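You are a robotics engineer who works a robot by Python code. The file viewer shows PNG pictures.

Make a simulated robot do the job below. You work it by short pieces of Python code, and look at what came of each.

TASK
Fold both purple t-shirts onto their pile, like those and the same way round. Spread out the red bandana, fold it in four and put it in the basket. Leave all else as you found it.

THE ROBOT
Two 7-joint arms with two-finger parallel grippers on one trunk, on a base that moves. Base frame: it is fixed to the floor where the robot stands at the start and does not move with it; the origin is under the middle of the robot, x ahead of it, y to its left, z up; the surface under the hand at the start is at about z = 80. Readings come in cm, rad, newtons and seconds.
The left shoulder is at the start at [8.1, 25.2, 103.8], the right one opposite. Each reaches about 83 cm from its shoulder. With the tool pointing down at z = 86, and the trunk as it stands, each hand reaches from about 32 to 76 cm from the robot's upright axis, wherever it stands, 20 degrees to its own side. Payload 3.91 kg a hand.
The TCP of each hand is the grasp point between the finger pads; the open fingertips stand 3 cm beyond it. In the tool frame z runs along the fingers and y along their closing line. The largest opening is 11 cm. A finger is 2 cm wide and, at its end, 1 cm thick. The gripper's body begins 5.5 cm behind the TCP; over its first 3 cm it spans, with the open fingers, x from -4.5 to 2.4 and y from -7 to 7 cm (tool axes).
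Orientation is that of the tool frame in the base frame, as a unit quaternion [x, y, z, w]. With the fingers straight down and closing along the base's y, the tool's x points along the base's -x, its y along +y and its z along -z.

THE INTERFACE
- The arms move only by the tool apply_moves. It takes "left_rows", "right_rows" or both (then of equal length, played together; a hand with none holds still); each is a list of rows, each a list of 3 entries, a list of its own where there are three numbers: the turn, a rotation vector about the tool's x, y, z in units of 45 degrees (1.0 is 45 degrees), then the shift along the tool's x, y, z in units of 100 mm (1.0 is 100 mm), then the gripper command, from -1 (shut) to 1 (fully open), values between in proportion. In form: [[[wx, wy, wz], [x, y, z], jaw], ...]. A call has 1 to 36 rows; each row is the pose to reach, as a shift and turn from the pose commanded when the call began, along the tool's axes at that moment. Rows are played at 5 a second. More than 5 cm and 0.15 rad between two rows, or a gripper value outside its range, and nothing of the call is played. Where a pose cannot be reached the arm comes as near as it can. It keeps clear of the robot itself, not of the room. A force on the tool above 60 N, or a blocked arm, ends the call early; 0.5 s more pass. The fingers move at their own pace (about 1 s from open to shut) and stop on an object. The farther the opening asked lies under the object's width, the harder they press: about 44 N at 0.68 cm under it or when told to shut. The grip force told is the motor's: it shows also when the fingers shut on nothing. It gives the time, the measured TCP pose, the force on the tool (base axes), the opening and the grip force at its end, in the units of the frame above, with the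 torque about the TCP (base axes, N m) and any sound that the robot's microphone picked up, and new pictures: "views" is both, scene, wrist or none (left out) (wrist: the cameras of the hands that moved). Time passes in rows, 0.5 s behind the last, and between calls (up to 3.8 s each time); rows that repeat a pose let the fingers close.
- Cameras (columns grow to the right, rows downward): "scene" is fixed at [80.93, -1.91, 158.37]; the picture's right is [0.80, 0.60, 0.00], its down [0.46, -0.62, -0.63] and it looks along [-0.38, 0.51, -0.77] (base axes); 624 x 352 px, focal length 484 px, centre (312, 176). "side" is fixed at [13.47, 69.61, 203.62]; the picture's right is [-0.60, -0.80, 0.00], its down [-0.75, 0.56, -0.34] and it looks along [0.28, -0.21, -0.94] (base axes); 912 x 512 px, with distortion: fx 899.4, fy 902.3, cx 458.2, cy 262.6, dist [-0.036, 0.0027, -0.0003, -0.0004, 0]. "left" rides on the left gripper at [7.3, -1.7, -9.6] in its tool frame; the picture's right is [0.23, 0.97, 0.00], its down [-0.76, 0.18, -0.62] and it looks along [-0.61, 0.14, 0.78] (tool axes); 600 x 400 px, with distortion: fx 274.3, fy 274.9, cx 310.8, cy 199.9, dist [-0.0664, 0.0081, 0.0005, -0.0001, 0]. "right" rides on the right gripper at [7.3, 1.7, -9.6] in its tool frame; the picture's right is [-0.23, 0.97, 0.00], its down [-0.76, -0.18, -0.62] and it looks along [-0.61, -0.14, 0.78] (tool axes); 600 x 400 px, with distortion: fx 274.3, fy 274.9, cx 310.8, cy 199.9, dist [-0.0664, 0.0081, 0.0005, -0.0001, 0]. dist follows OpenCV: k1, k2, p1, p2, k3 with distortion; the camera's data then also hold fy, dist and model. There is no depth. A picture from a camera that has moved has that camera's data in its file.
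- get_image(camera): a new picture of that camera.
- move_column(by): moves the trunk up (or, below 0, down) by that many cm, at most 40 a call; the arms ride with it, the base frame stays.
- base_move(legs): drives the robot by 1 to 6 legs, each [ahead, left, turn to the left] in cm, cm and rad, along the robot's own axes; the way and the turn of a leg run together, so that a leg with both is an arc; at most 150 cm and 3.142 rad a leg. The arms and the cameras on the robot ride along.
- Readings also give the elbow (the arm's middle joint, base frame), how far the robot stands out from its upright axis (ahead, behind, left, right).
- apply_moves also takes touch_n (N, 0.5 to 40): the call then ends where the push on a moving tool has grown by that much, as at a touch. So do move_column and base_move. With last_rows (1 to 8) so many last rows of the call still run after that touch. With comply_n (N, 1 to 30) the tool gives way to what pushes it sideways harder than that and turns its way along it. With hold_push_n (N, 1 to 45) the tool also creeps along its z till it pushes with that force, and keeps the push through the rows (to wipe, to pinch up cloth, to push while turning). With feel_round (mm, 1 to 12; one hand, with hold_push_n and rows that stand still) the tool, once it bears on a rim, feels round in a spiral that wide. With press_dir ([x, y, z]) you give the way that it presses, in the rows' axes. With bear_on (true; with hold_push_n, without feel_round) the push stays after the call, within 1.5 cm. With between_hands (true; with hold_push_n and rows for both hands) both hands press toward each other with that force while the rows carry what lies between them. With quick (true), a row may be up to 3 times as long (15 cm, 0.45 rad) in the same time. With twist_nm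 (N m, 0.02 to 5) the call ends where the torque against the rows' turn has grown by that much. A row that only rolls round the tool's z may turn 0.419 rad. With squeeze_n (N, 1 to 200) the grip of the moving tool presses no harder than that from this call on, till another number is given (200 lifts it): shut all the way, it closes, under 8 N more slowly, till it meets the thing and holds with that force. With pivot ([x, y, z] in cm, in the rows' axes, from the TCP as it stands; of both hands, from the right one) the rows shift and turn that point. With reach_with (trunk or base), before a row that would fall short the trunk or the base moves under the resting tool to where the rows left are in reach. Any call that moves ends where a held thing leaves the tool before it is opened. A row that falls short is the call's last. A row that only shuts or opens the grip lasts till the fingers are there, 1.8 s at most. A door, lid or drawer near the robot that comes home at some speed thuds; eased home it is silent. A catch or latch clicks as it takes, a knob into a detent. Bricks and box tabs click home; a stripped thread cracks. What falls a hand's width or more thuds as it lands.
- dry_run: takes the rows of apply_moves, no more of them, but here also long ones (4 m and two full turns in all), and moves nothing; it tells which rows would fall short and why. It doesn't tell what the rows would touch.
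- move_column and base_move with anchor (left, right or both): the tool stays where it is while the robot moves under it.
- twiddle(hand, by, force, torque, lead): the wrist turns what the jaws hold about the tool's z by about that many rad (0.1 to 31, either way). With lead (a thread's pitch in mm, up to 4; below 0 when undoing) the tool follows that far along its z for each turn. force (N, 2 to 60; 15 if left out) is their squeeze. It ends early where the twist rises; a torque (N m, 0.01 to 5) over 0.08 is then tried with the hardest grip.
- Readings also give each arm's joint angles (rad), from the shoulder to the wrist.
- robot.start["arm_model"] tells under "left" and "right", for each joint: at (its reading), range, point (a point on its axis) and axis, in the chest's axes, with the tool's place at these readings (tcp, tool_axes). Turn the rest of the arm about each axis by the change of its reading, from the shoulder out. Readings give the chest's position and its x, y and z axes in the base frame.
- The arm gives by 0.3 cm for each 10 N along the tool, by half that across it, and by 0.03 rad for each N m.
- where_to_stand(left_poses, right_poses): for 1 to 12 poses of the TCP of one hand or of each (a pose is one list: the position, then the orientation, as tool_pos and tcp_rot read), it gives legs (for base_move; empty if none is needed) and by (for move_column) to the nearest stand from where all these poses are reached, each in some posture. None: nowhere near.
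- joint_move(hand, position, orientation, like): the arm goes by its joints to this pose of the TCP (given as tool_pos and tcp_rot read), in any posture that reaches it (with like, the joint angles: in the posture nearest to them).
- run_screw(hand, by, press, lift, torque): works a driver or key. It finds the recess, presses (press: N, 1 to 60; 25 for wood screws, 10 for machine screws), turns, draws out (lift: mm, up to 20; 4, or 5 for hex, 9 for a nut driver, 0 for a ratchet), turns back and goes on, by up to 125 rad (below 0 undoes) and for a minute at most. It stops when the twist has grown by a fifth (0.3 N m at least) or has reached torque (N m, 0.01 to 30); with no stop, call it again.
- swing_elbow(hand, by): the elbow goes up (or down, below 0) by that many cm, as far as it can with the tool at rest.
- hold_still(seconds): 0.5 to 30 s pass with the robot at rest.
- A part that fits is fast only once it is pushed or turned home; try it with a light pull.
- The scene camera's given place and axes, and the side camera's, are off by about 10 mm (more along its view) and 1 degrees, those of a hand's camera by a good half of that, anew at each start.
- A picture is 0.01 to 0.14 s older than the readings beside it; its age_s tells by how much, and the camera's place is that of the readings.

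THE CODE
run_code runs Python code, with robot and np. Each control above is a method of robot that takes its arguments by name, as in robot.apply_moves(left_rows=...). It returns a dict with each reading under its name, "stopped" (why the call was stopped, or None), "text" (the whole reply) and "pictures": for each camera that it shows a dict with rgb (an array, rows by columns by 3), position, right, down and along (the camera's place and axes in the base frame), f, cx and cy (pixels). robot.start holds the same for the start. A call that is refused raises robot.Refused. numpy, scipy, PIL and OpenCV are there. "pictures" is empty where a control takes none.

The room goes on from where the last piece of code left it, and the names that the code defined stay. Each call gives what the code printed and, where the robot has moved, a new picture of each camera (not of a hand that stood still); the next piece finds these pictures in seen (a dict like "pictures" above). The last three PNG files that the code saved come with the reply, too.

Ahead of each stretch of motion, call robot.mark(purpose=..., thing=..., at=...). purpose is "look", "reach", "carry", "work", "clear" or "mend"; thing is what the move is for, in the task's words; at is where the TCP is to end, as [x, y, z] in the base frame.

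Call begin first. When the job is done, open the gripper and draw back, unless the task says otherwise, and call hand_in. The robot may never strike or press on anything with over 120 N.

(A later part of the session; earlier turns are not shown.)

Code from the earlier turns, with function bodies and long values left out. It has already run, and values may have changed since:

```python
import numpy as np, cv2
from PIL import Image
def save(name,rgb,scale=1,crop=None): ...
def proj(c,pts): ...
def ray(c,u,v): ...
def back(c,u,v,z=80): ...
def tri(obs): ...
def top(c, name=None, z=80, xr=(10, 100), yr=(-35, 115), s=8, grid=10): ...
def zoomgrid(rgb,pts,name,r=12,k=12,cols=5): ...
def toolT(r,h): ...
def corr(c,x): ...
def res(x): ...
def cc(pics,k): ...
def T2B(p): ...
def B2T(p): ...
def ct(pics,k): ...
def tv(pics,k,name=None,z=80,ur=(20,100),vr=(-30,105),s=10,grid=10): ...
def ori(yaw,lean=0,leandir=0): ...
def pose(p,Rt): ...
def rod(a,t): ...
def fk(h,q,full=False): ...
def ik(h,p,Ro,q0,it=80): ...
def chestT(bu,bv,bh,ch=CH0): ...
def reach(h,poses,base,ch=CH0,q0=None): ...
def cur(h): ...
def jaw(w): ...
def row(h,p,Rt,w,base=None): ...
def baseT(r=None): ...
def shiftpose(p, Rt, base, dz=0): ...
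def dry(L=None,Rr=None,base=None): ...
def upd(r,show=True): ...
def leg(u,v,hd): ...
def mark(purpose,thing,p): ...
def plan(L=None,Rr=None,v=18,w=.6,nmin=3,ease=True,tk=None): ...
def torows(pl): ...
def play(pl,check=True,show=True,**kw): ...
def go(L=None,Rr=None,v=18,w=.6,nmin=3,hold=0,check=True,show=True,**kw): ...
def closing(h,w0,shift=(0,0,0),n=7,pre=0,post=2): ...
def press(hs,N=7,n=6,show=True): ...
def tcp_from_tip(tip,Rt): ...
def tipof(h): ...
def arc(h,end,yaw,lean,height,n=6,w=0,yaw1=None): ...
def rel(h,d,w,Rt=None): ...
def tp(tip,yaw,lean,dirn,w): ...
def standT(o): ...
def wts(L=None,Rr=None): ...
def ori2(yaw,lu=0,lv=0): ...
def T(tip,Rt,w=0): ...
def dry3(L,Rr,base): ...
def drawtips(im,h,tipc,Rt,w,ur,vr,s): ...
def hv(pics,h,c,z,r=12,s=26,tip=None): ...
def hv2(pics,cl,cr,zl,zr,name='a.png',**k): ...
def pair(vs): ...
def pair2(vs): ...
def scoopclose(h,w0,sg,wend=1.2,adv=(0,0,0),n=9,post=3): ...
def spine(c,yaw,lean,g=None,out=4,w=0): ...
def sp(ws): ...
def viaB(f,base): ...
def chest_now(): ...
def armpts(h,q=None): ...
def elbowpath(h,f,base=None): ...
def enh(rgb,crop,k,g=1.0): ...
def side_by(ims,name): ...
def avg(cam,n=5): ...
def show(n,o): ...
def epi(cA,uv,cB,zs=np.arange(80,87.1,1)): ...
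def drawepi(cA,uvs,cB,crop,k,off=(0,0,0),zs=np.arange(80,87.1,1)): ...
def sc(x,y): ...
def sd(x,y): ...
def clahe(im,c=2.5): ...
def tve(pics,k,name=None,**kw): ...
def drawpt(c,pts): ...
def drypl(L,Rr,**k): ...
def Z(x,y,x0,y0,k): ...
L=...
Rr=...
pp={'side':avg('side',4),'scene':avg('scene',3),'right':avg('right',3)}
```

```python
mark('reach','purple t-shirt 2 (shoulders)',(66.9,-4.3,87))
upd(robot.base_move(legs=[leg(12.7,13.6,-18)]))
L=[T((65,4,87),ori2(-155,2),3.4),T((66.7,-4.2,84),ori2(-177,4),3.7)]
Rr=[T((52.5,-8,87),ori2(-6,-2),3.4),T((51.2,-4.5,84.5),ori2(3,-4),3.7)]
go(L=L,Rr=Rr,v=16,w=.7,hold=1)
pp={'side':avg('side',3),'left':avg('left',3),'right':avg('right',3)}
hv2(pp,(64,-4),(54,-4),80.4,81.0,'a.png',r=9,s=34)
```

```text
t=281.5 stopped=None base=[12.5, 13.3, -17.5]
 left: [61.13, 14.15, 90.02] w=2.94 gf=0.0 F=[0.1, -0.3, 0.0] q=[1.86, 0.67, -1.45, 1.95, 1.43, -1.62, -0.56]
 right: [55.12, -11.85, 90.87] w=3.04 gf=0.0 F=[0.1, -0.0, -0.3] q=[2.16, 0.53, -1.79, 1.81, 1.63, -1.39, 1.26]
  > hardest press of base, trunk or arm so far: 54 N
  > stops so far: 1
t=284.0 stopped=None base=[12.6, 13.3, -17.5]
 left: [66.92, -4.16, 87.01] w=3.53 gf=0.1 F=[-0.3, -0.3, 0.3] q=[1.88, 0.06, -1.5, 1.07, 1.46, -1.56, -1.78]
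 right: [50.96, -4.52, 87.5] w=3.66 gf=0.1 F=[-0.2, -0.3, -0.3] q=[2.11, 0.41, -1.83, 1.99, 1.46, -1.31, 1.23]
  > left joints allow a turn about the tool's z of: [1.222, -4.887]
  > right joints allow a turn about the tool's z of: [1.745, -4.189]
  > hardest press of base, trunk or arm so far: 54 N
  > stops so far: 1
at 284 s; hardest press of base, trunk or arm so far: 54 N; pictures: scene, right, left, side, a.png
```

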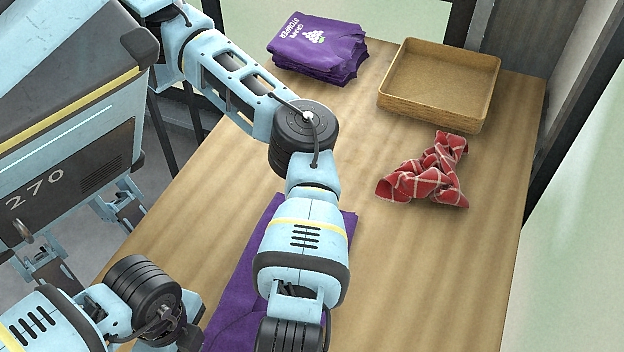

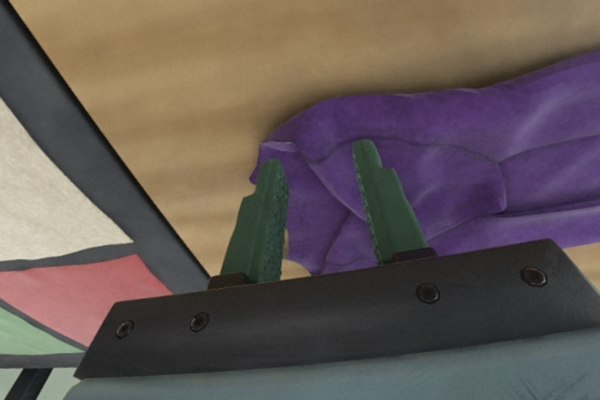

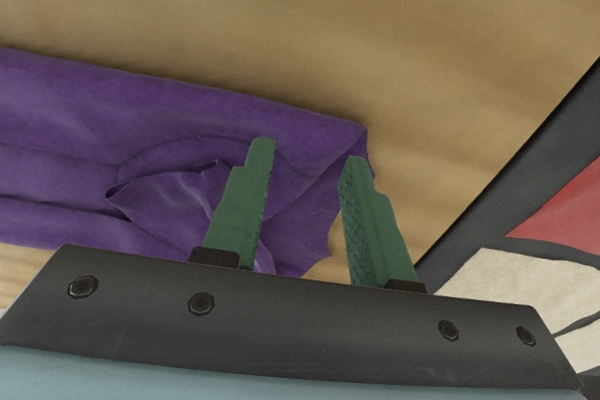

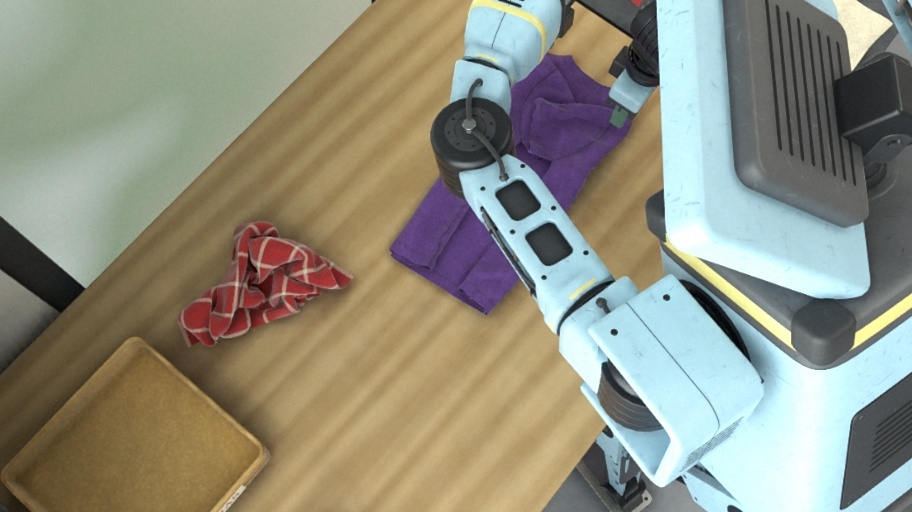

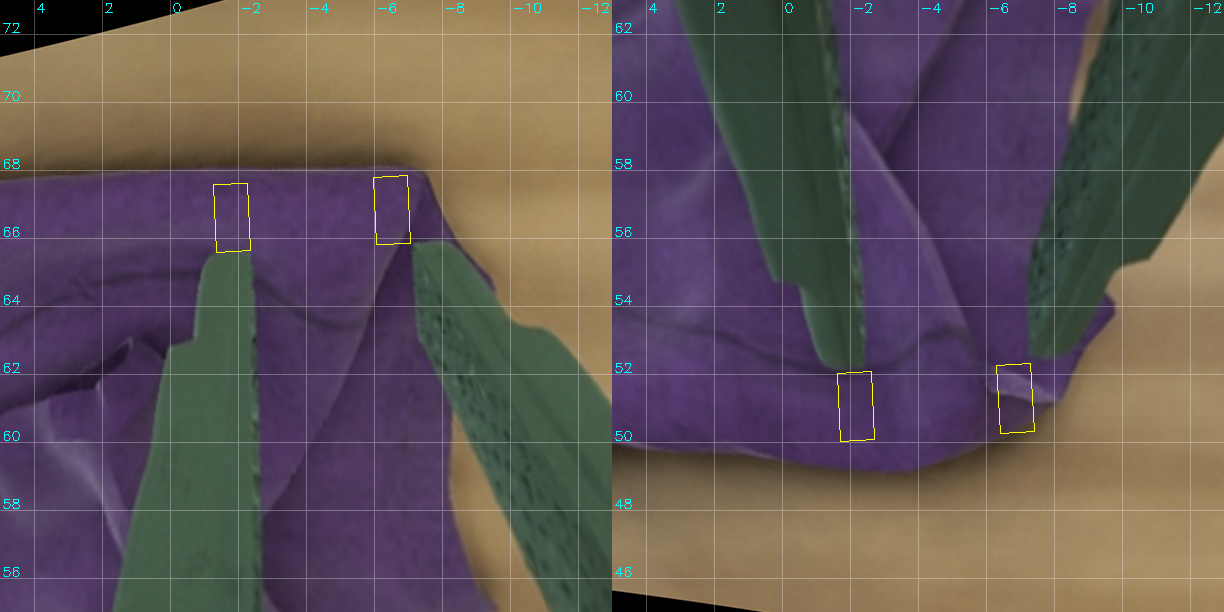

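```python
mark('reach','purple t-shirt 2 (shoulders)',(66.6,-4.1,82.9))
go(L=[T((66.4,-4.1,80.6),ori2(-177,4),3.7)],Rr=[T((51.5,-4.4,81.2),ori2(3,-4),3.7)],v=8,show=False)
press(['left','right'],7,6)
print(tipof('left'),tipof('right'))
r=play({'left':closing('left',3.7,(0,0.6,0),n=8,post=3),'right':closing('right',3.7,(0,0.6,0),n=8,post=3)},check=False,hold_push_n=7)
print(tipof('left'),tipof('right'))
pp={'side':avg('side',3),'scene':avg('scene',3)}
a=tve(pp,'side','a.png',z=80.3,ur=(40,80),vr=(-20,40),s=14,grid=5)
```

```text
t=286.7 stopped=None base=[12.6, 13.3, -17.5]
 left: [66.56, -4.14, 82.87] w=3.53 gf=0.6 F=[-0.1, -0.4, 5.9] q=[1.82, 0.04, -1.52, 1.03, 1.41, -1.5, -1.79]
 right: [51.34, -4.35, 83.42] w=3.63 gf=0.1 F=[0.8, -1.4, 6.3] q=[2.03, 0.39, -1.87, 1.94, 1.37, -1.27, 1.23]
  > left joints allow a turn about the tool's z of: [1.222, -4.887]
  > right joints allow a turn about the tool's z of: [1.745, -4.189]
  > hardest press of base, trunk or arm so far: 54 N
  > stops so far: 1
[66.34546799 -4.14683438 79.87787704] [51.55084384 -4.34876751 80.42744312]
t=290.9 stopped=None base=[12.6, 13.3, -17.5]
 left: [66.5, -3.6, 82.91] w=0.43 gf=44.1 F=[0.2, -2.0, 7.8] q=[1.81, 0.06, -1.52, 1.06, 1.41, -1.51, -1.78]
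 right: [51.32, -3.77, 83.43] w=0.3 gf=44.0 F=[-0.0, -0.6, 6.6] q=[2.03, 0.38, -1.87, 1.94, 1.36, -1.27, 1.24]
  > left joints allow a turn about the tool's z of: [1.222, -4.887]
  > right joints allow a turn about the tool's z of: [1.745, -4.189]
  > hardest press of base, trunk or arm so far: 54 N
  > stops so far: 1
[66.29520124 -3.58950589 79.91694752] [51.53509427 -3.75542943 80.43798818]
at 291 s; hardest press of base, trunk or arm so far: 54 N; pictures: scene, right, left, side, a.png
```

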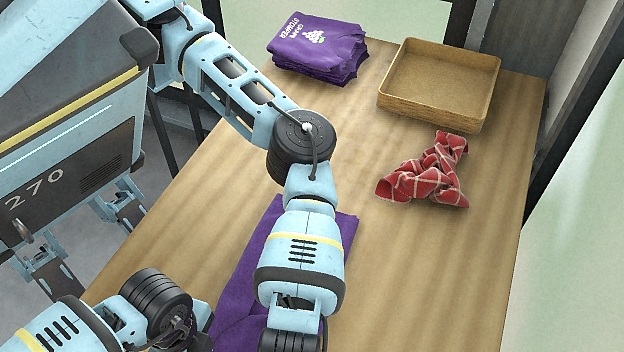

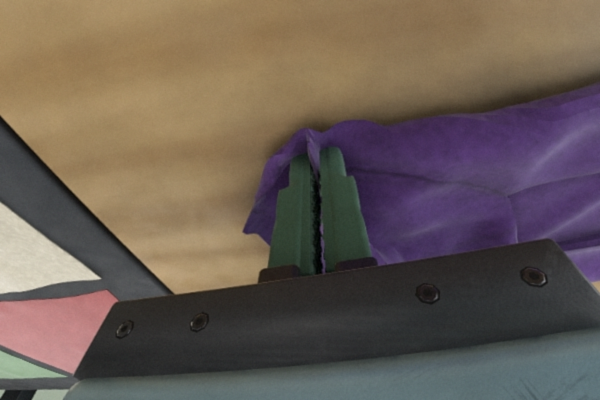

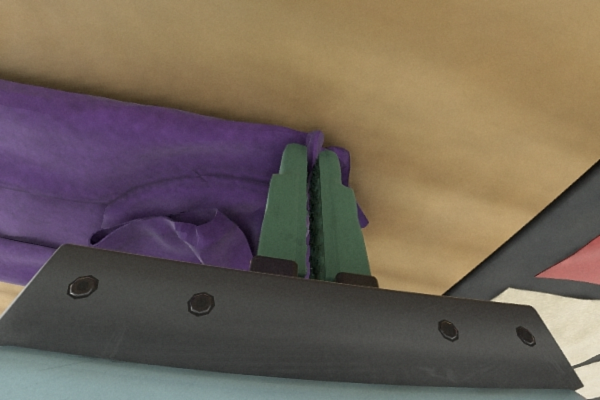

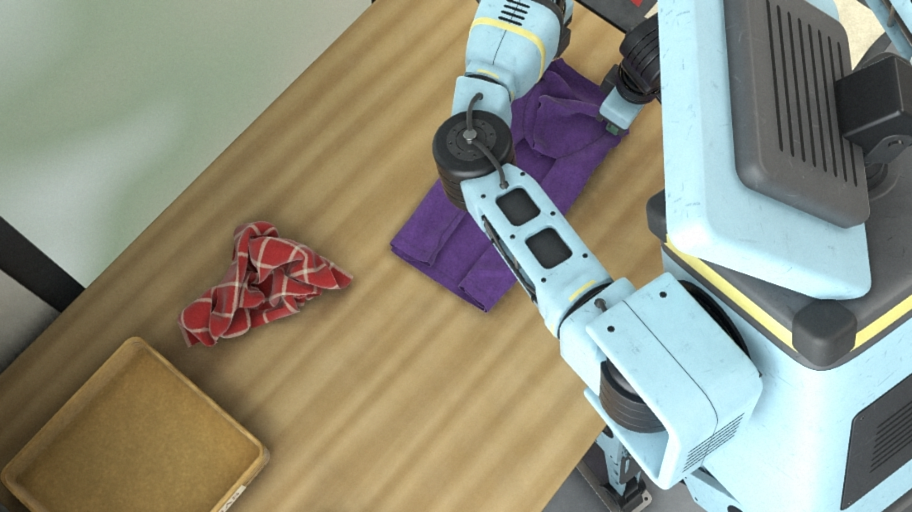

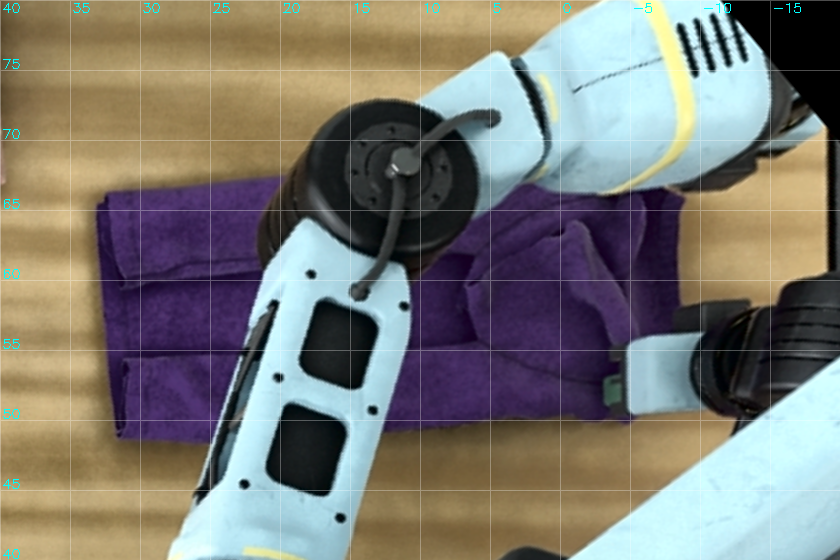

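```python
def hf(du,dv,dz,lv,w=0,sk=0):
    return T((66.3+du-sk*.2,-3.6+dv+sk,79.9+dz),ori2(-177,4,lv),w),T((51.5+du+sk*.1,-3.75+dv,80.4+dz),ori2(3,-4,lv),w)
def hfs(ws):
    a=[hf(*w) for w in ws];return [x[0] for x in a],[x[1] for x in a]
L,Rr=hfs([(0,0.6,4,2),(-.15,2.8,8.6,5),(-.4,6.5,11.7,9)])
L2,R2=hfs([(-1.5,25,11.7,9,0,.3),(-1.7,28.8,8.2,18,0,.7),(-1.9,31.3,2.0,27,0,1.0)])
print(drypl(L,Rr));print(dry3(L2,R2,(11.5,31.8,-17.5)))
mark('work','purple t-shirt 2 (half fold)',(64.2,30,84.6))
go(L=L,Rr=Rr,v=14,show=False)
upd(robot.base_move(legs=[leg(11.5,31.8,-17.5)]))
print(tipof('left'),tipof('right'))
pp={'side':avg('side',3),'scene':avg('scene',3)}
b=tve(pp,'scene','b.png',z=80.3,ur=(40,80),vr=(-5,45),s=14,grid=5)
```

```text
every row is in reach
every row is in reach
t=295.1 stopped=None base=[11.4, 32.1, -17.8]
 left: [64.86, 21.68, 94.15] w=0.4 gf=43.6 F=[-1.0, -1.1, 0.0] q=[1.91, 0.4, -1.36, 1.52, 1.53, -1.57, -1.69]
 right: [49.7, 21.58, 94.68] w=0.3 gf=43.9 F=[0.2, -0.4, -0.1] q=[2.24, 0.12, -1.72, 1.87, 1.62, -1.55, 1.37]
  > hardest press of base, trunk or arm so far: 54 N
  > stops so far: 1
[64.64886596 21.20436578 91.19470052] [49.89698908 21.10338613 91.72562209]
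at 296 s; hardest press of base, trunk or arm so far: 54 N; pictures: scene, right, left, side, b.png
```

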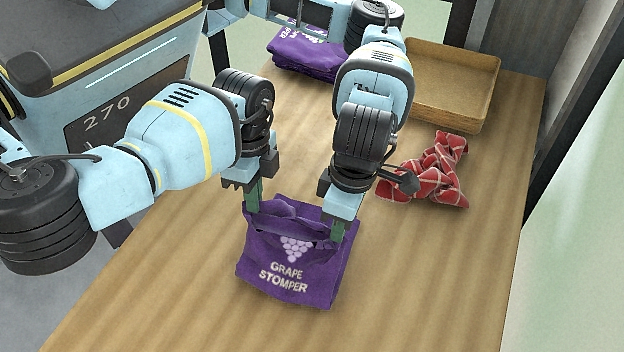

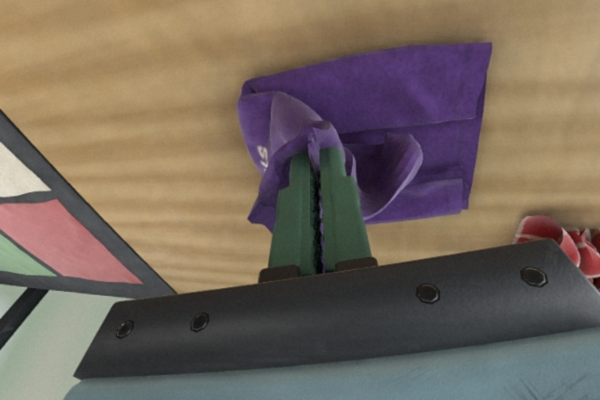

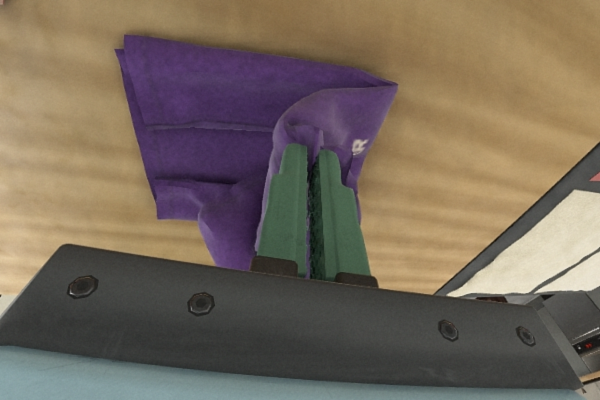

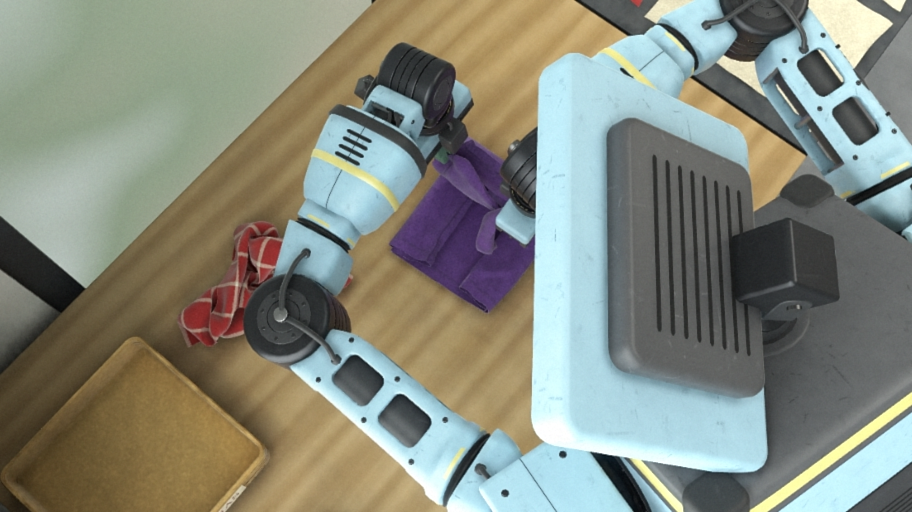

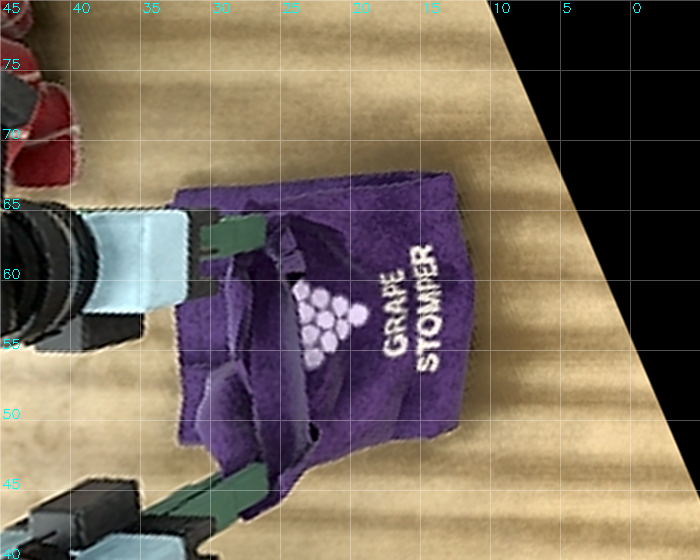

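```python
pp={'side':avg('side',5),'scene':avg('scene',5),'left':avg('left',3),'right':avg('right',3)}
side_by([enh(pp['side']['rgb'],(400,130,540,320),5),enh(pp['scene']['rgb'],(225,185,370,320),5)],'a.png')
side_by([enh(pp['right']['rgb'],(220,30,500,260),3),enh(pp['left']['rgb'],(100,20,410,280),2.5)],'b.png')
```

```text
at 296 s; hardest press of base, trunk or arm so far: 54 N; pictures: a.png, b.png
```

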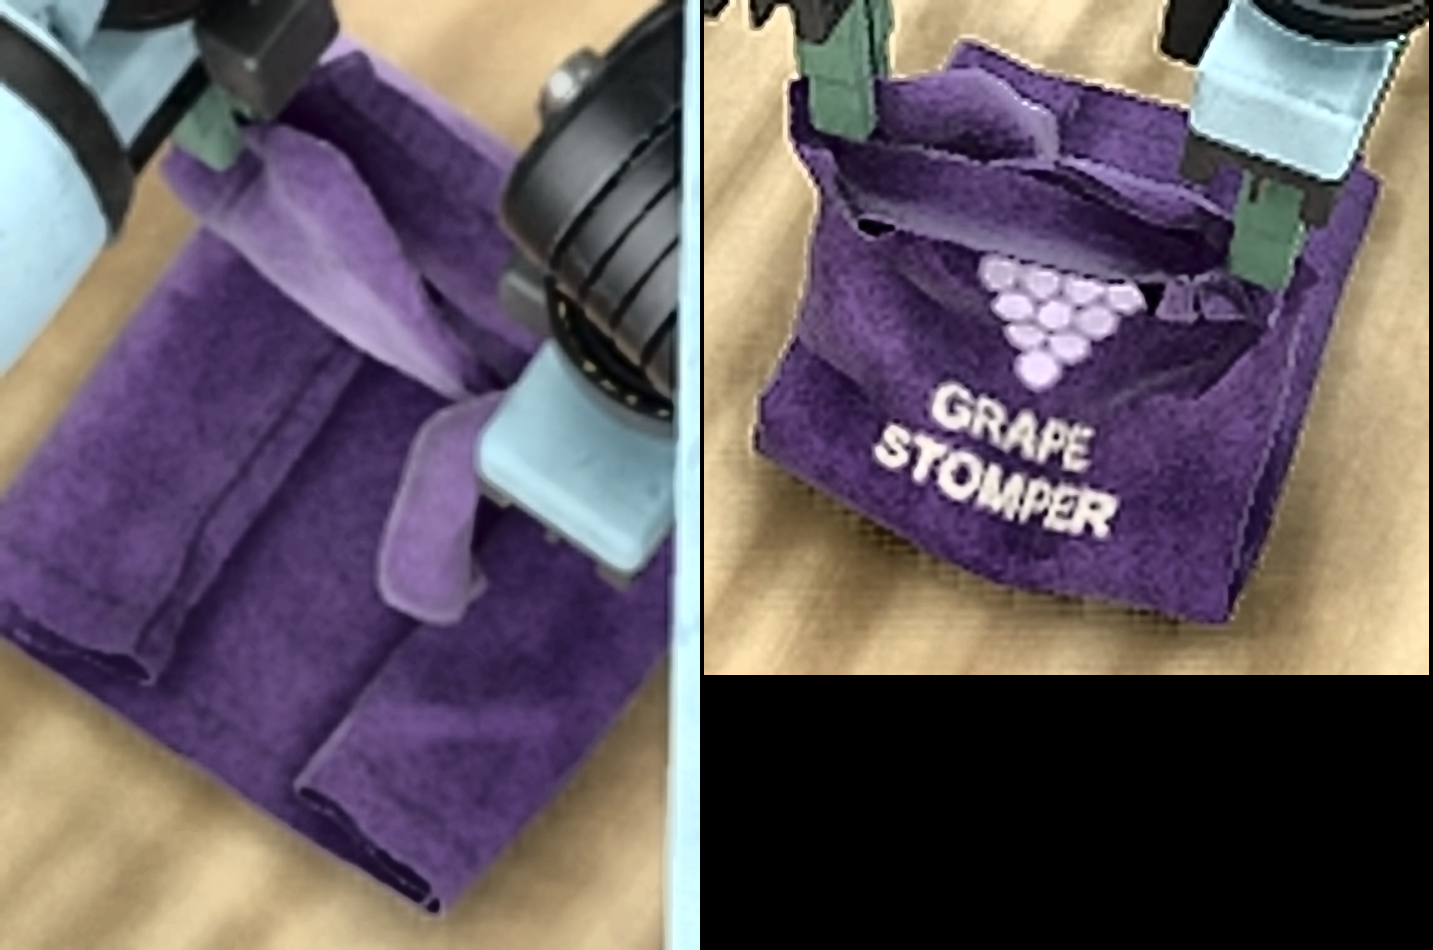

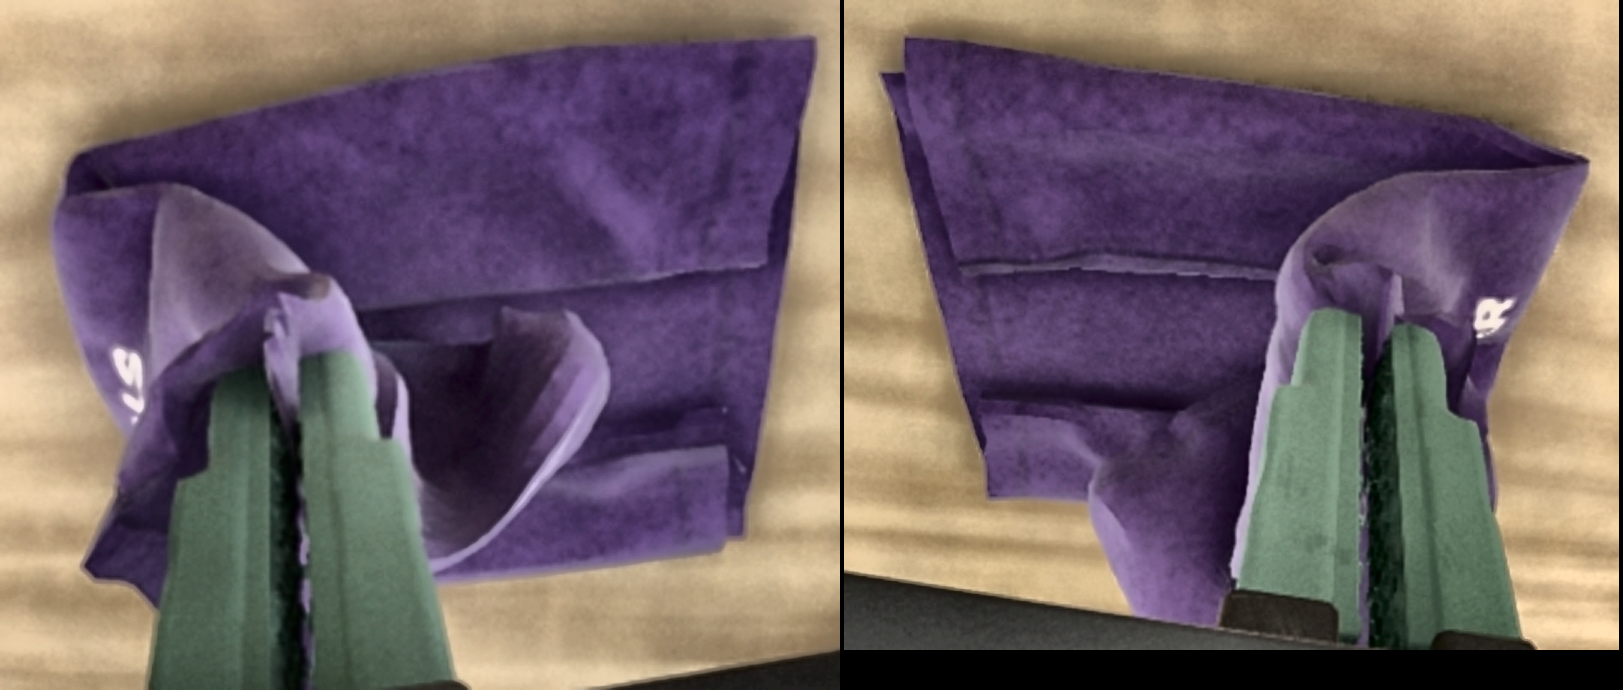

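```python
L,Rr=hfs([(-1.7,28.4,8.2,18,0,.6),(-1.9,31.0,2.3,27,0,1.0)])
go(L=L,Rr=Rr,v=10,hold=1)
print(tipof('left'),tipof('right'))
pp={'side':avg('side',3),'scene':avg('scene',3),'left':avg('left',3),'right':avg('right',3)}
b=tve(pp,'scene','b.png',z=81,ur=(40,80),vr=(-5,45),s=14,grid=5)
hv2(pp,(60,23),(54,23),80.8,81.2,'a.png',r=14,s=22)
```

```text
t=298.5 stopped=None base=[11.4, 32.2, -17.8]
 left: [64.4, 29.92, 84.89] w=0.4 gf=43.6 F=[-0.8, -0.8, 1.0] q=[1.59, 0.77, -1.28, 1.79, 1.46, -1.17, -1.87]
 right: [49.47, 28.75, 85.33] w=0.3 gf=43.6 F=[0.5, 0.2, 0.5] q=[1.99, -0.27, -1.83, 1.52, 1.41, -1.79, 1.43]
  > left joints allow a turn about the tool's z of: [1.047, -4.887]
  > right joints allow a turn about the tool's z of: [1.571, -0.349]
  > hardest press of base, trunk or arm so far: 54 N
  > stops so far: 1
[64.18489137 28.56393963 82.2221252 ] [49.6840991  27.38822344 82.66691085]
at 299 s; hardest press of base, trunk or arm so far: 54 N; pictures: scene, right, left, side, b.png, a.png
```

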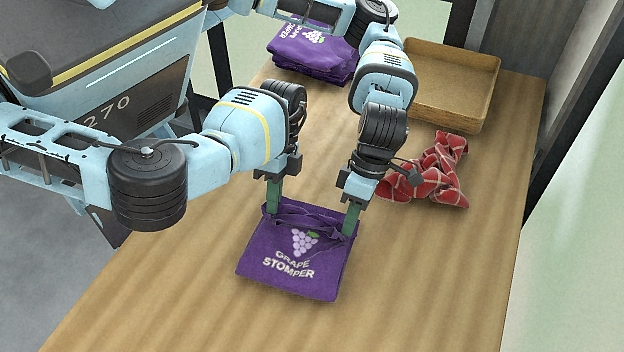

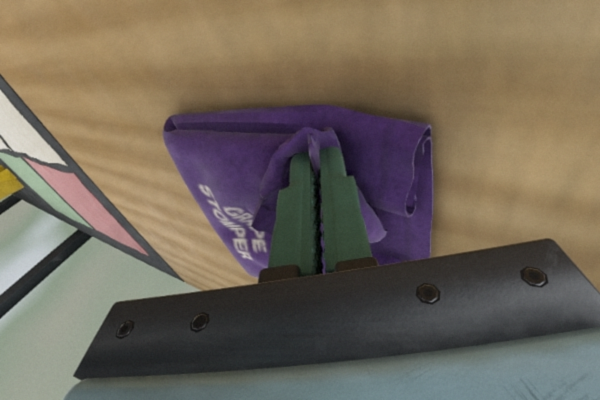

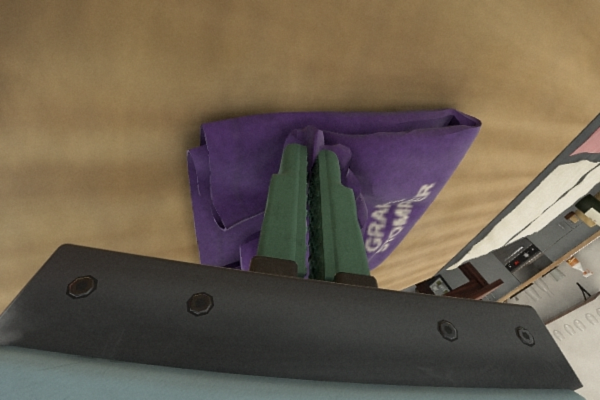

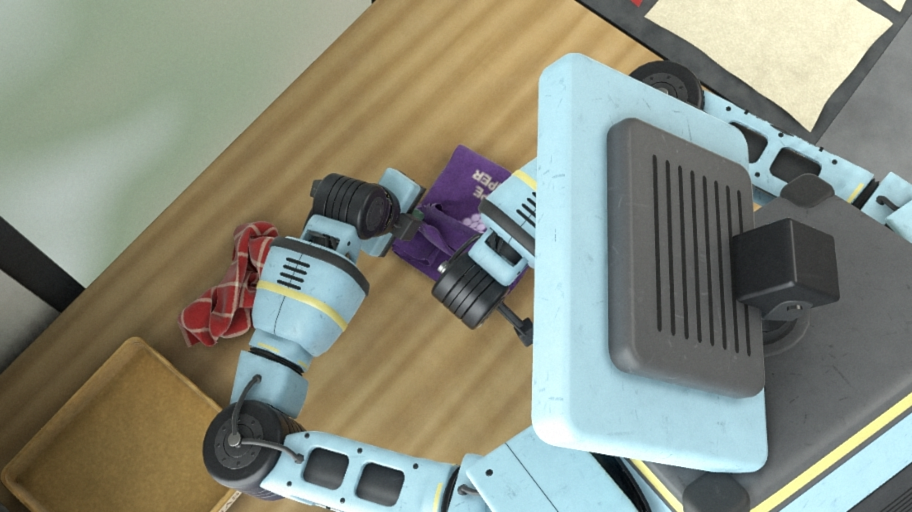

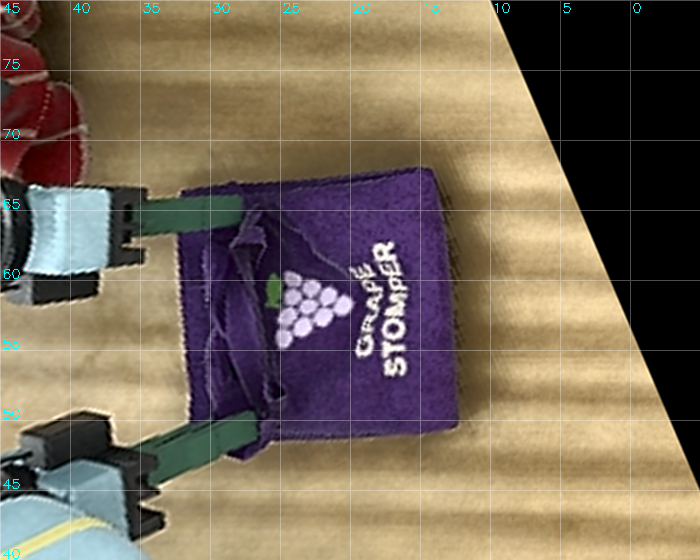

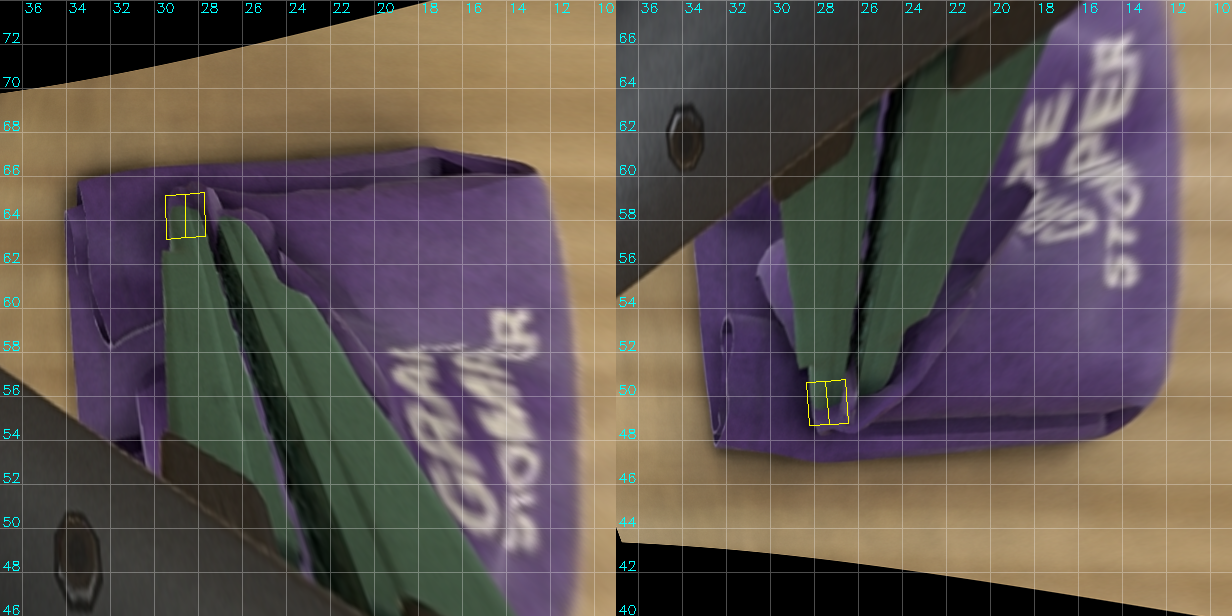

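```python
mark('clear','purple t-shirt 2 (half fold)',(63.5,36,90))
L,Rr=hfs([(-1.8,30.6,2.0,26,0,1.0),(-1.8,30.9,1.9,16,2.4,1.0),(-2,34,1.5,6,2.4,1.0),(-2.2,38,1.4,0,2.4,1.0),(-2.2,39,4,0,2.8,1.0),(-2.2,38,8,0,3.2,1.0)])
print(drypl(L,Rr,v=11))
go(L=L,Rr=Rr,v=11)
pp={'side':avg('side',3),'scene':avg('scene',5),'left':avg('left',3),'right':avg('right',3)}
b=tve(pp,'scene','b.png',z=81,ur=(40,80),vr=(-5,45),s=14,grid=5)
hv2(pp,(58,24),(56,24),81,81.4,'a.png',r=14,s=22)
```

```text
every row is in reach
t=301.1 stopped=None base=[11.4, 32.2, -17.8]
 left: [64.09, 35.37, 90.87] w=3.3 gf=0.0 F=[-0.2, -0.3, -0.2] q=[1.84, 0.72, -1.38, 1.8, 1.5, -1.67, -1.71]
 right: [49.26, 34.21, 91.45] w=3.14 gf=0.0 F=[-0.0, -0.2, -0.1] q=[1.98, -0.14, -1.58, 1.67, 1.43, -1.58, 1.45]
  > left joints allow a turn about the tool's z of: [1.222, -4.712]
  > right joints allow a turn about the tool's z of: [1.571, -4.363]
  > hardest press of base, trunk or arm so far: 54 N
  > stops so far: 1
at 301 s; hardest press of base, trunk or arm so far: 54 N; pictures: scene, right, left, side, b.png, a.png
```

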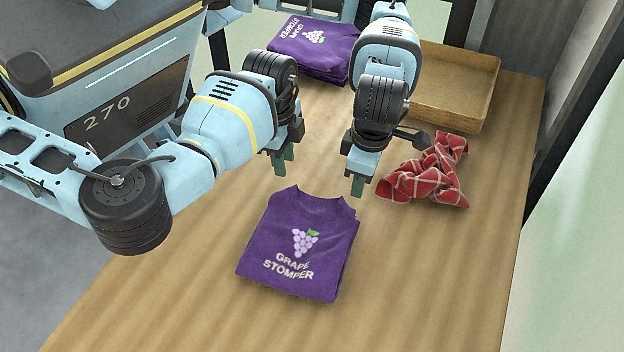

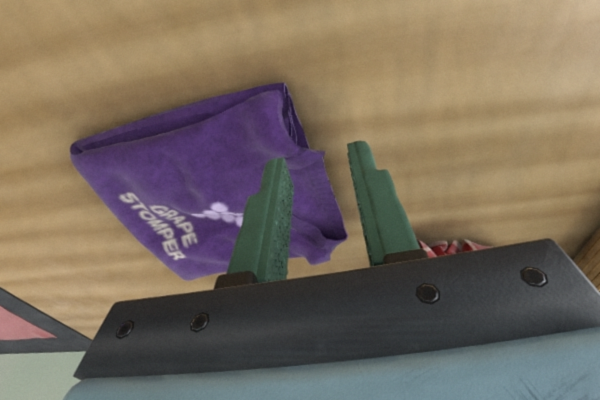

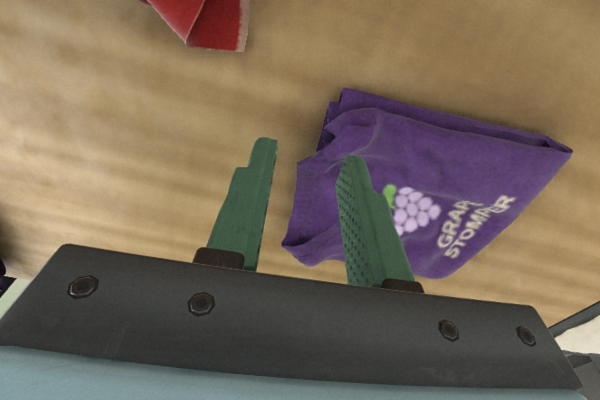

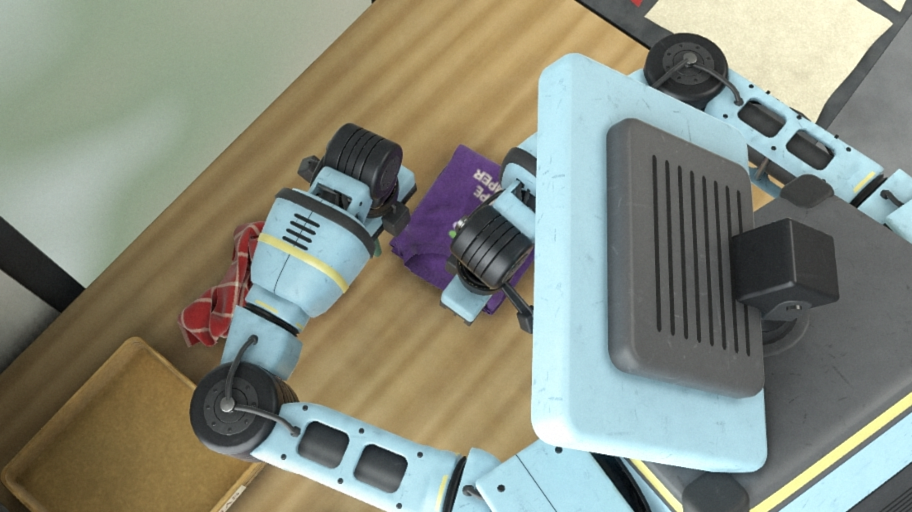

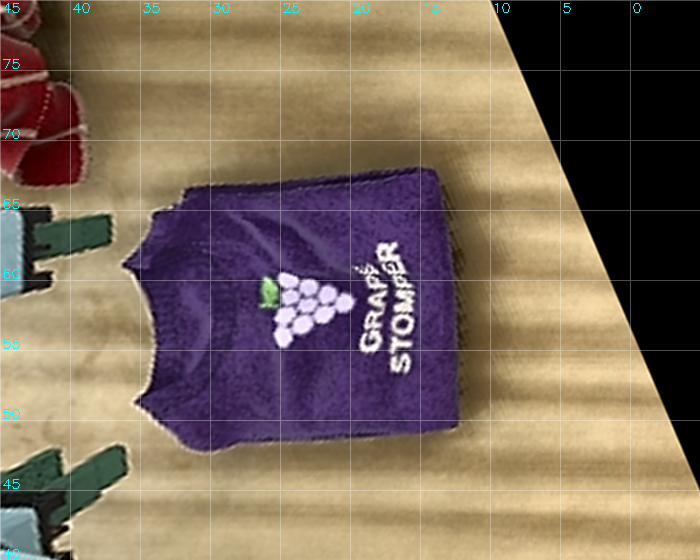

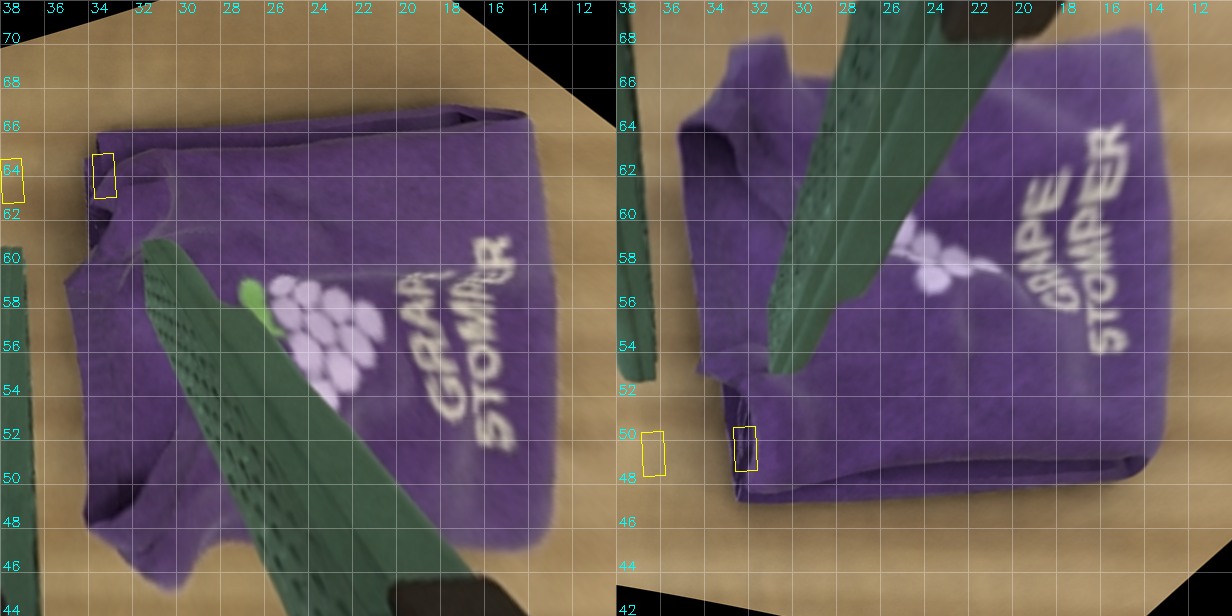

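```python
L=[T((50,33,89),ori2(-115,0,-5),3.6),T((49.5,26,88.5),ori2(-62,-2,-14),4.3),T((50.4,14.6,85.2),ori2(4,-4,-30),5)]
Rr=[T((44.5,14,90),ori2(72,0,-5),3.6),T((56,10,89.5),ori2(126,2,-14),4.3),T((65.1,15.6,85.7),ori2(183,4,-30),5)]
print(dry3(L,Rr,(5,7.5,10)))
mark('reach','purple t-shirt 2 (spine)',(50.2,13.1,87.8))
upd(robot.base_move(legs=[leg(5,7.5,10)]))
print(drypl(L,Rr,v=18,w=.7))
```

```text
every row is in reach
t=303.8 stopped=None base=[4.8, 7.7, 10.5]
 left: [49.78, 34.85, 90.87] w=3.3 gf=0.2 F=[-0.0, -0.6, 0.2] q=[1.84, 0.72, -1.38, 1.8, 1.5, -1.67, -1.71]
 right: [37.28, 26.77, 91.45] w=3.14 gf=0.1 F=[-0.2, -0.5, -0.3] q=[1.98, -0.14, -1.58, 1.67, 1.43, -1.58, 1.45]
  > hardest press of base, trunk or arm so far: 54 N
  > stops so far: 1
every row is in reach
at 304 s; hardest press of base, trunk or arm so far: 54 N; pictures: scene, right, left, side
```

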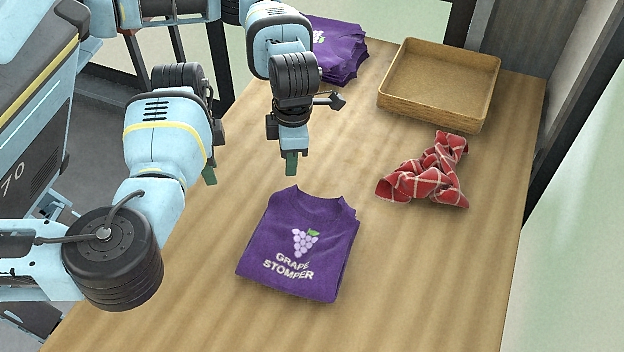

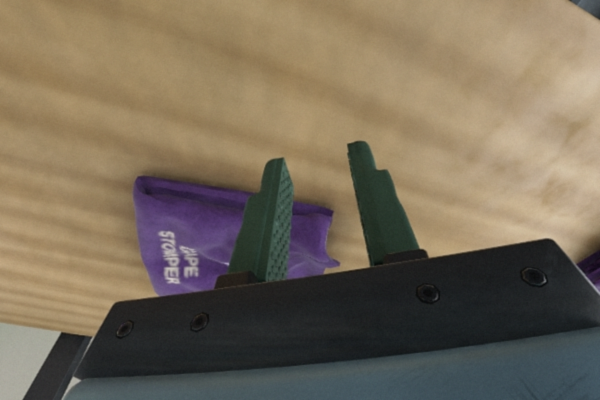

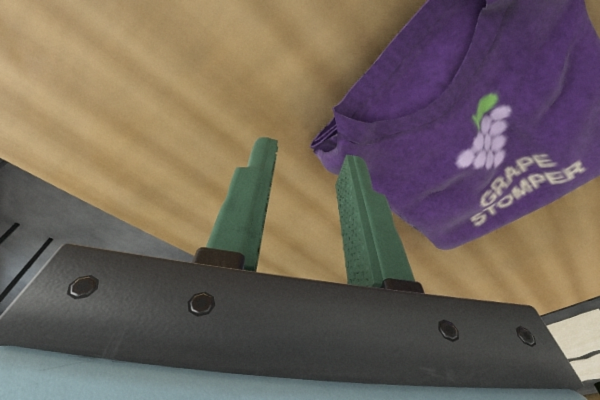

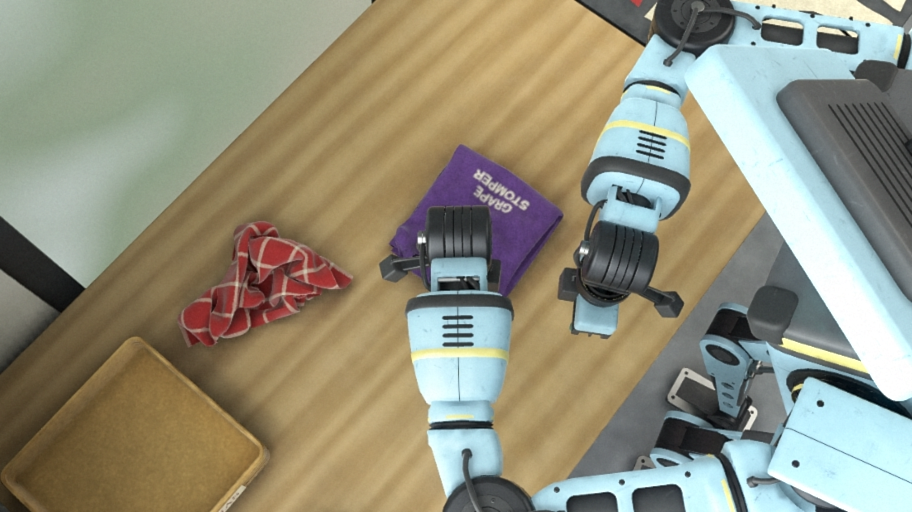

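```python
go(L=L,Rr=Rr,v=18,w=.7,hold=1)
pp={'side':avg('side',3),'scene':avg('scene',3),'left':avg('left',3),'right':avg('right',3)}
hv2(pp,(53,16),(63,16),80.8,81.3,'a.png',r=8,s=38)
```

```text
t=308.6 stopped=None base=[4.7, 7.8, 10.5]
 left: [50.2, 13.18, 87.73] w=5.08 gf=0.1 F=[0.0, 0.1, 0.3] q=[2.09, -0.13, -1.87, 1.44, 1.48, -1.78, 1.42]
 right: [65.3, 14.21, 88.32] w=4.95 gf=0.1 F=[-0.5, -0.7, -0.4] q=[1.79, 0.37, -1.36, 1.24, 1.65, -1.19, -2.26]
  > left joints allow a turn about the tool's z of: [4.363, -1.571]
  > right joints allow a turn about the tool's z of: [5.236, -0.698]
  > hardest press of base, trunk or arm so far: 54 N
  > stops so far: 1
at 309 s; hardest press of base, trunk or arm so far: 54 N; pictures: scene, right, left, side, a.png
```

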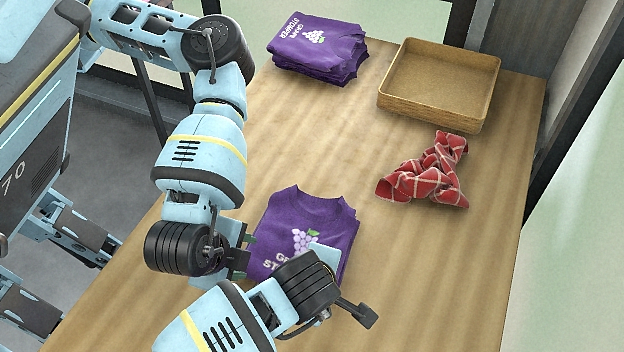

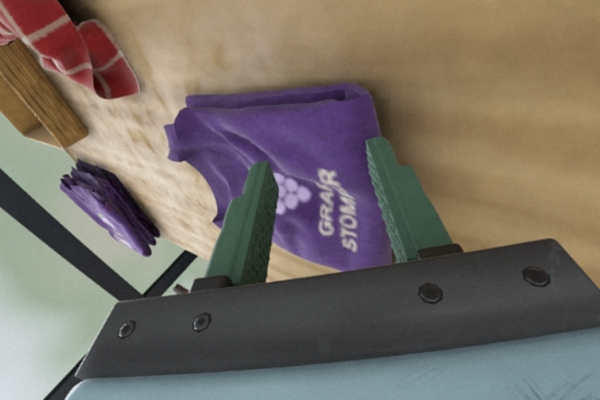

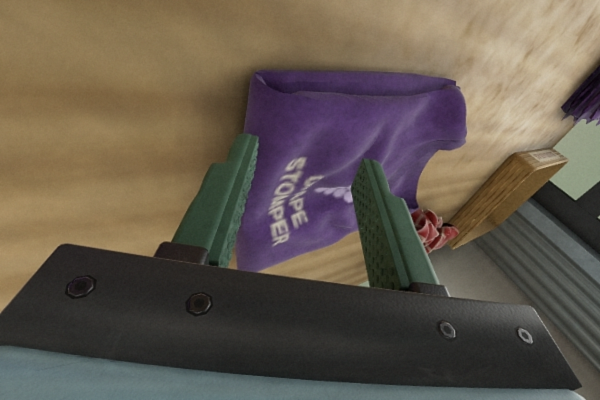

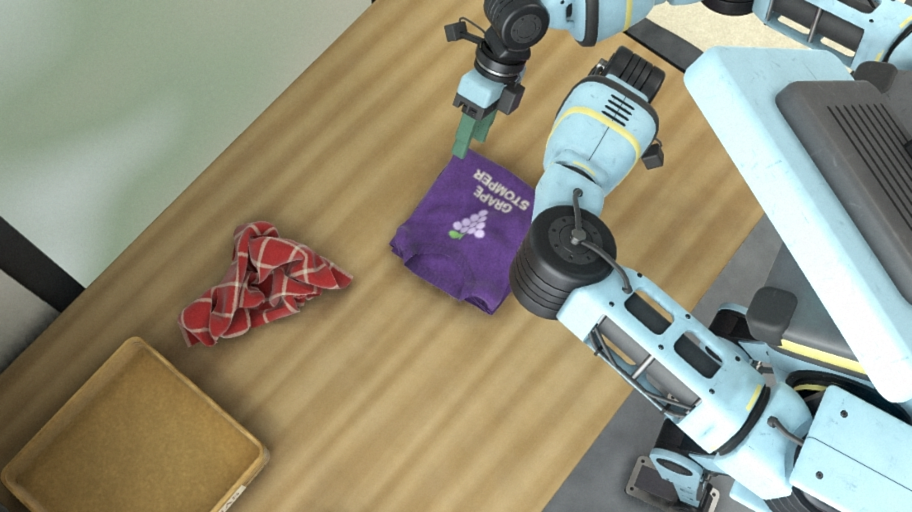

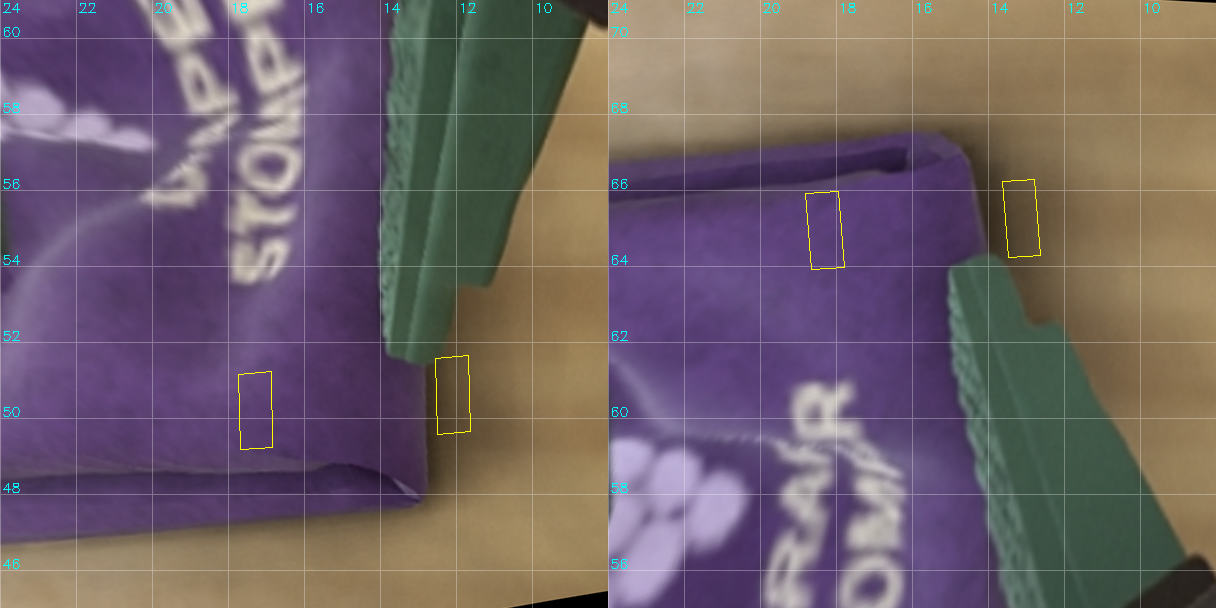

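```python
mark('reach','purple t-shirt 2 (spine)',(49.9,13.9,83.8))
go(L=[T((50.1,14.45,81.7),ori2(4,-4,-30),5)],Rr=[T((65.0,15.7,82.2),ori2(184,4,-30),5)],v=8,show=False)
press(['left','right'],4,6)
print(tipof('left'),tipof('right'))
pp={'left':avg('left',2),'right':avg('right',2)}
Image.fromarray(np.hstack([pp['left']['rgb'],pp['right']['rgb']])).save('a.png')
```

```text
t=311.5 stopped=None base=[4.7, 7.8, 10.5]
 left: [49.89, 13.22, 83.9] w=5.08 gf=0.1 F=[-0.9, -1.3, 4.6] q=[2.02, -0.14, -1.91, 1.42, 1.42, -1.72, 1.44]
 right: [65.16, 14.51, 84.26] w=4.95 gf=0.0 F=[-0.1, -2.5, 4.0] q=[1.74, 0.35, -1.4, 1.19, 1.64, -1.14, -2.31]
  > left joints allow a turn about the tool's z of: [4.363, -1.571]
  > right joints allow a turn about the tool's z of: [5.411, -0.698]
  > hardest press of base, trunk or arm so far: 54 N
  > stops so far: 1
[50.12267092 14.70006592 81.30077732] [64.9439179  15.98592616 81.65697007]
at 311 s; hardest press of base, trunk or arm so far: 54 N; pictures: scene, right, left, side, a.png
```

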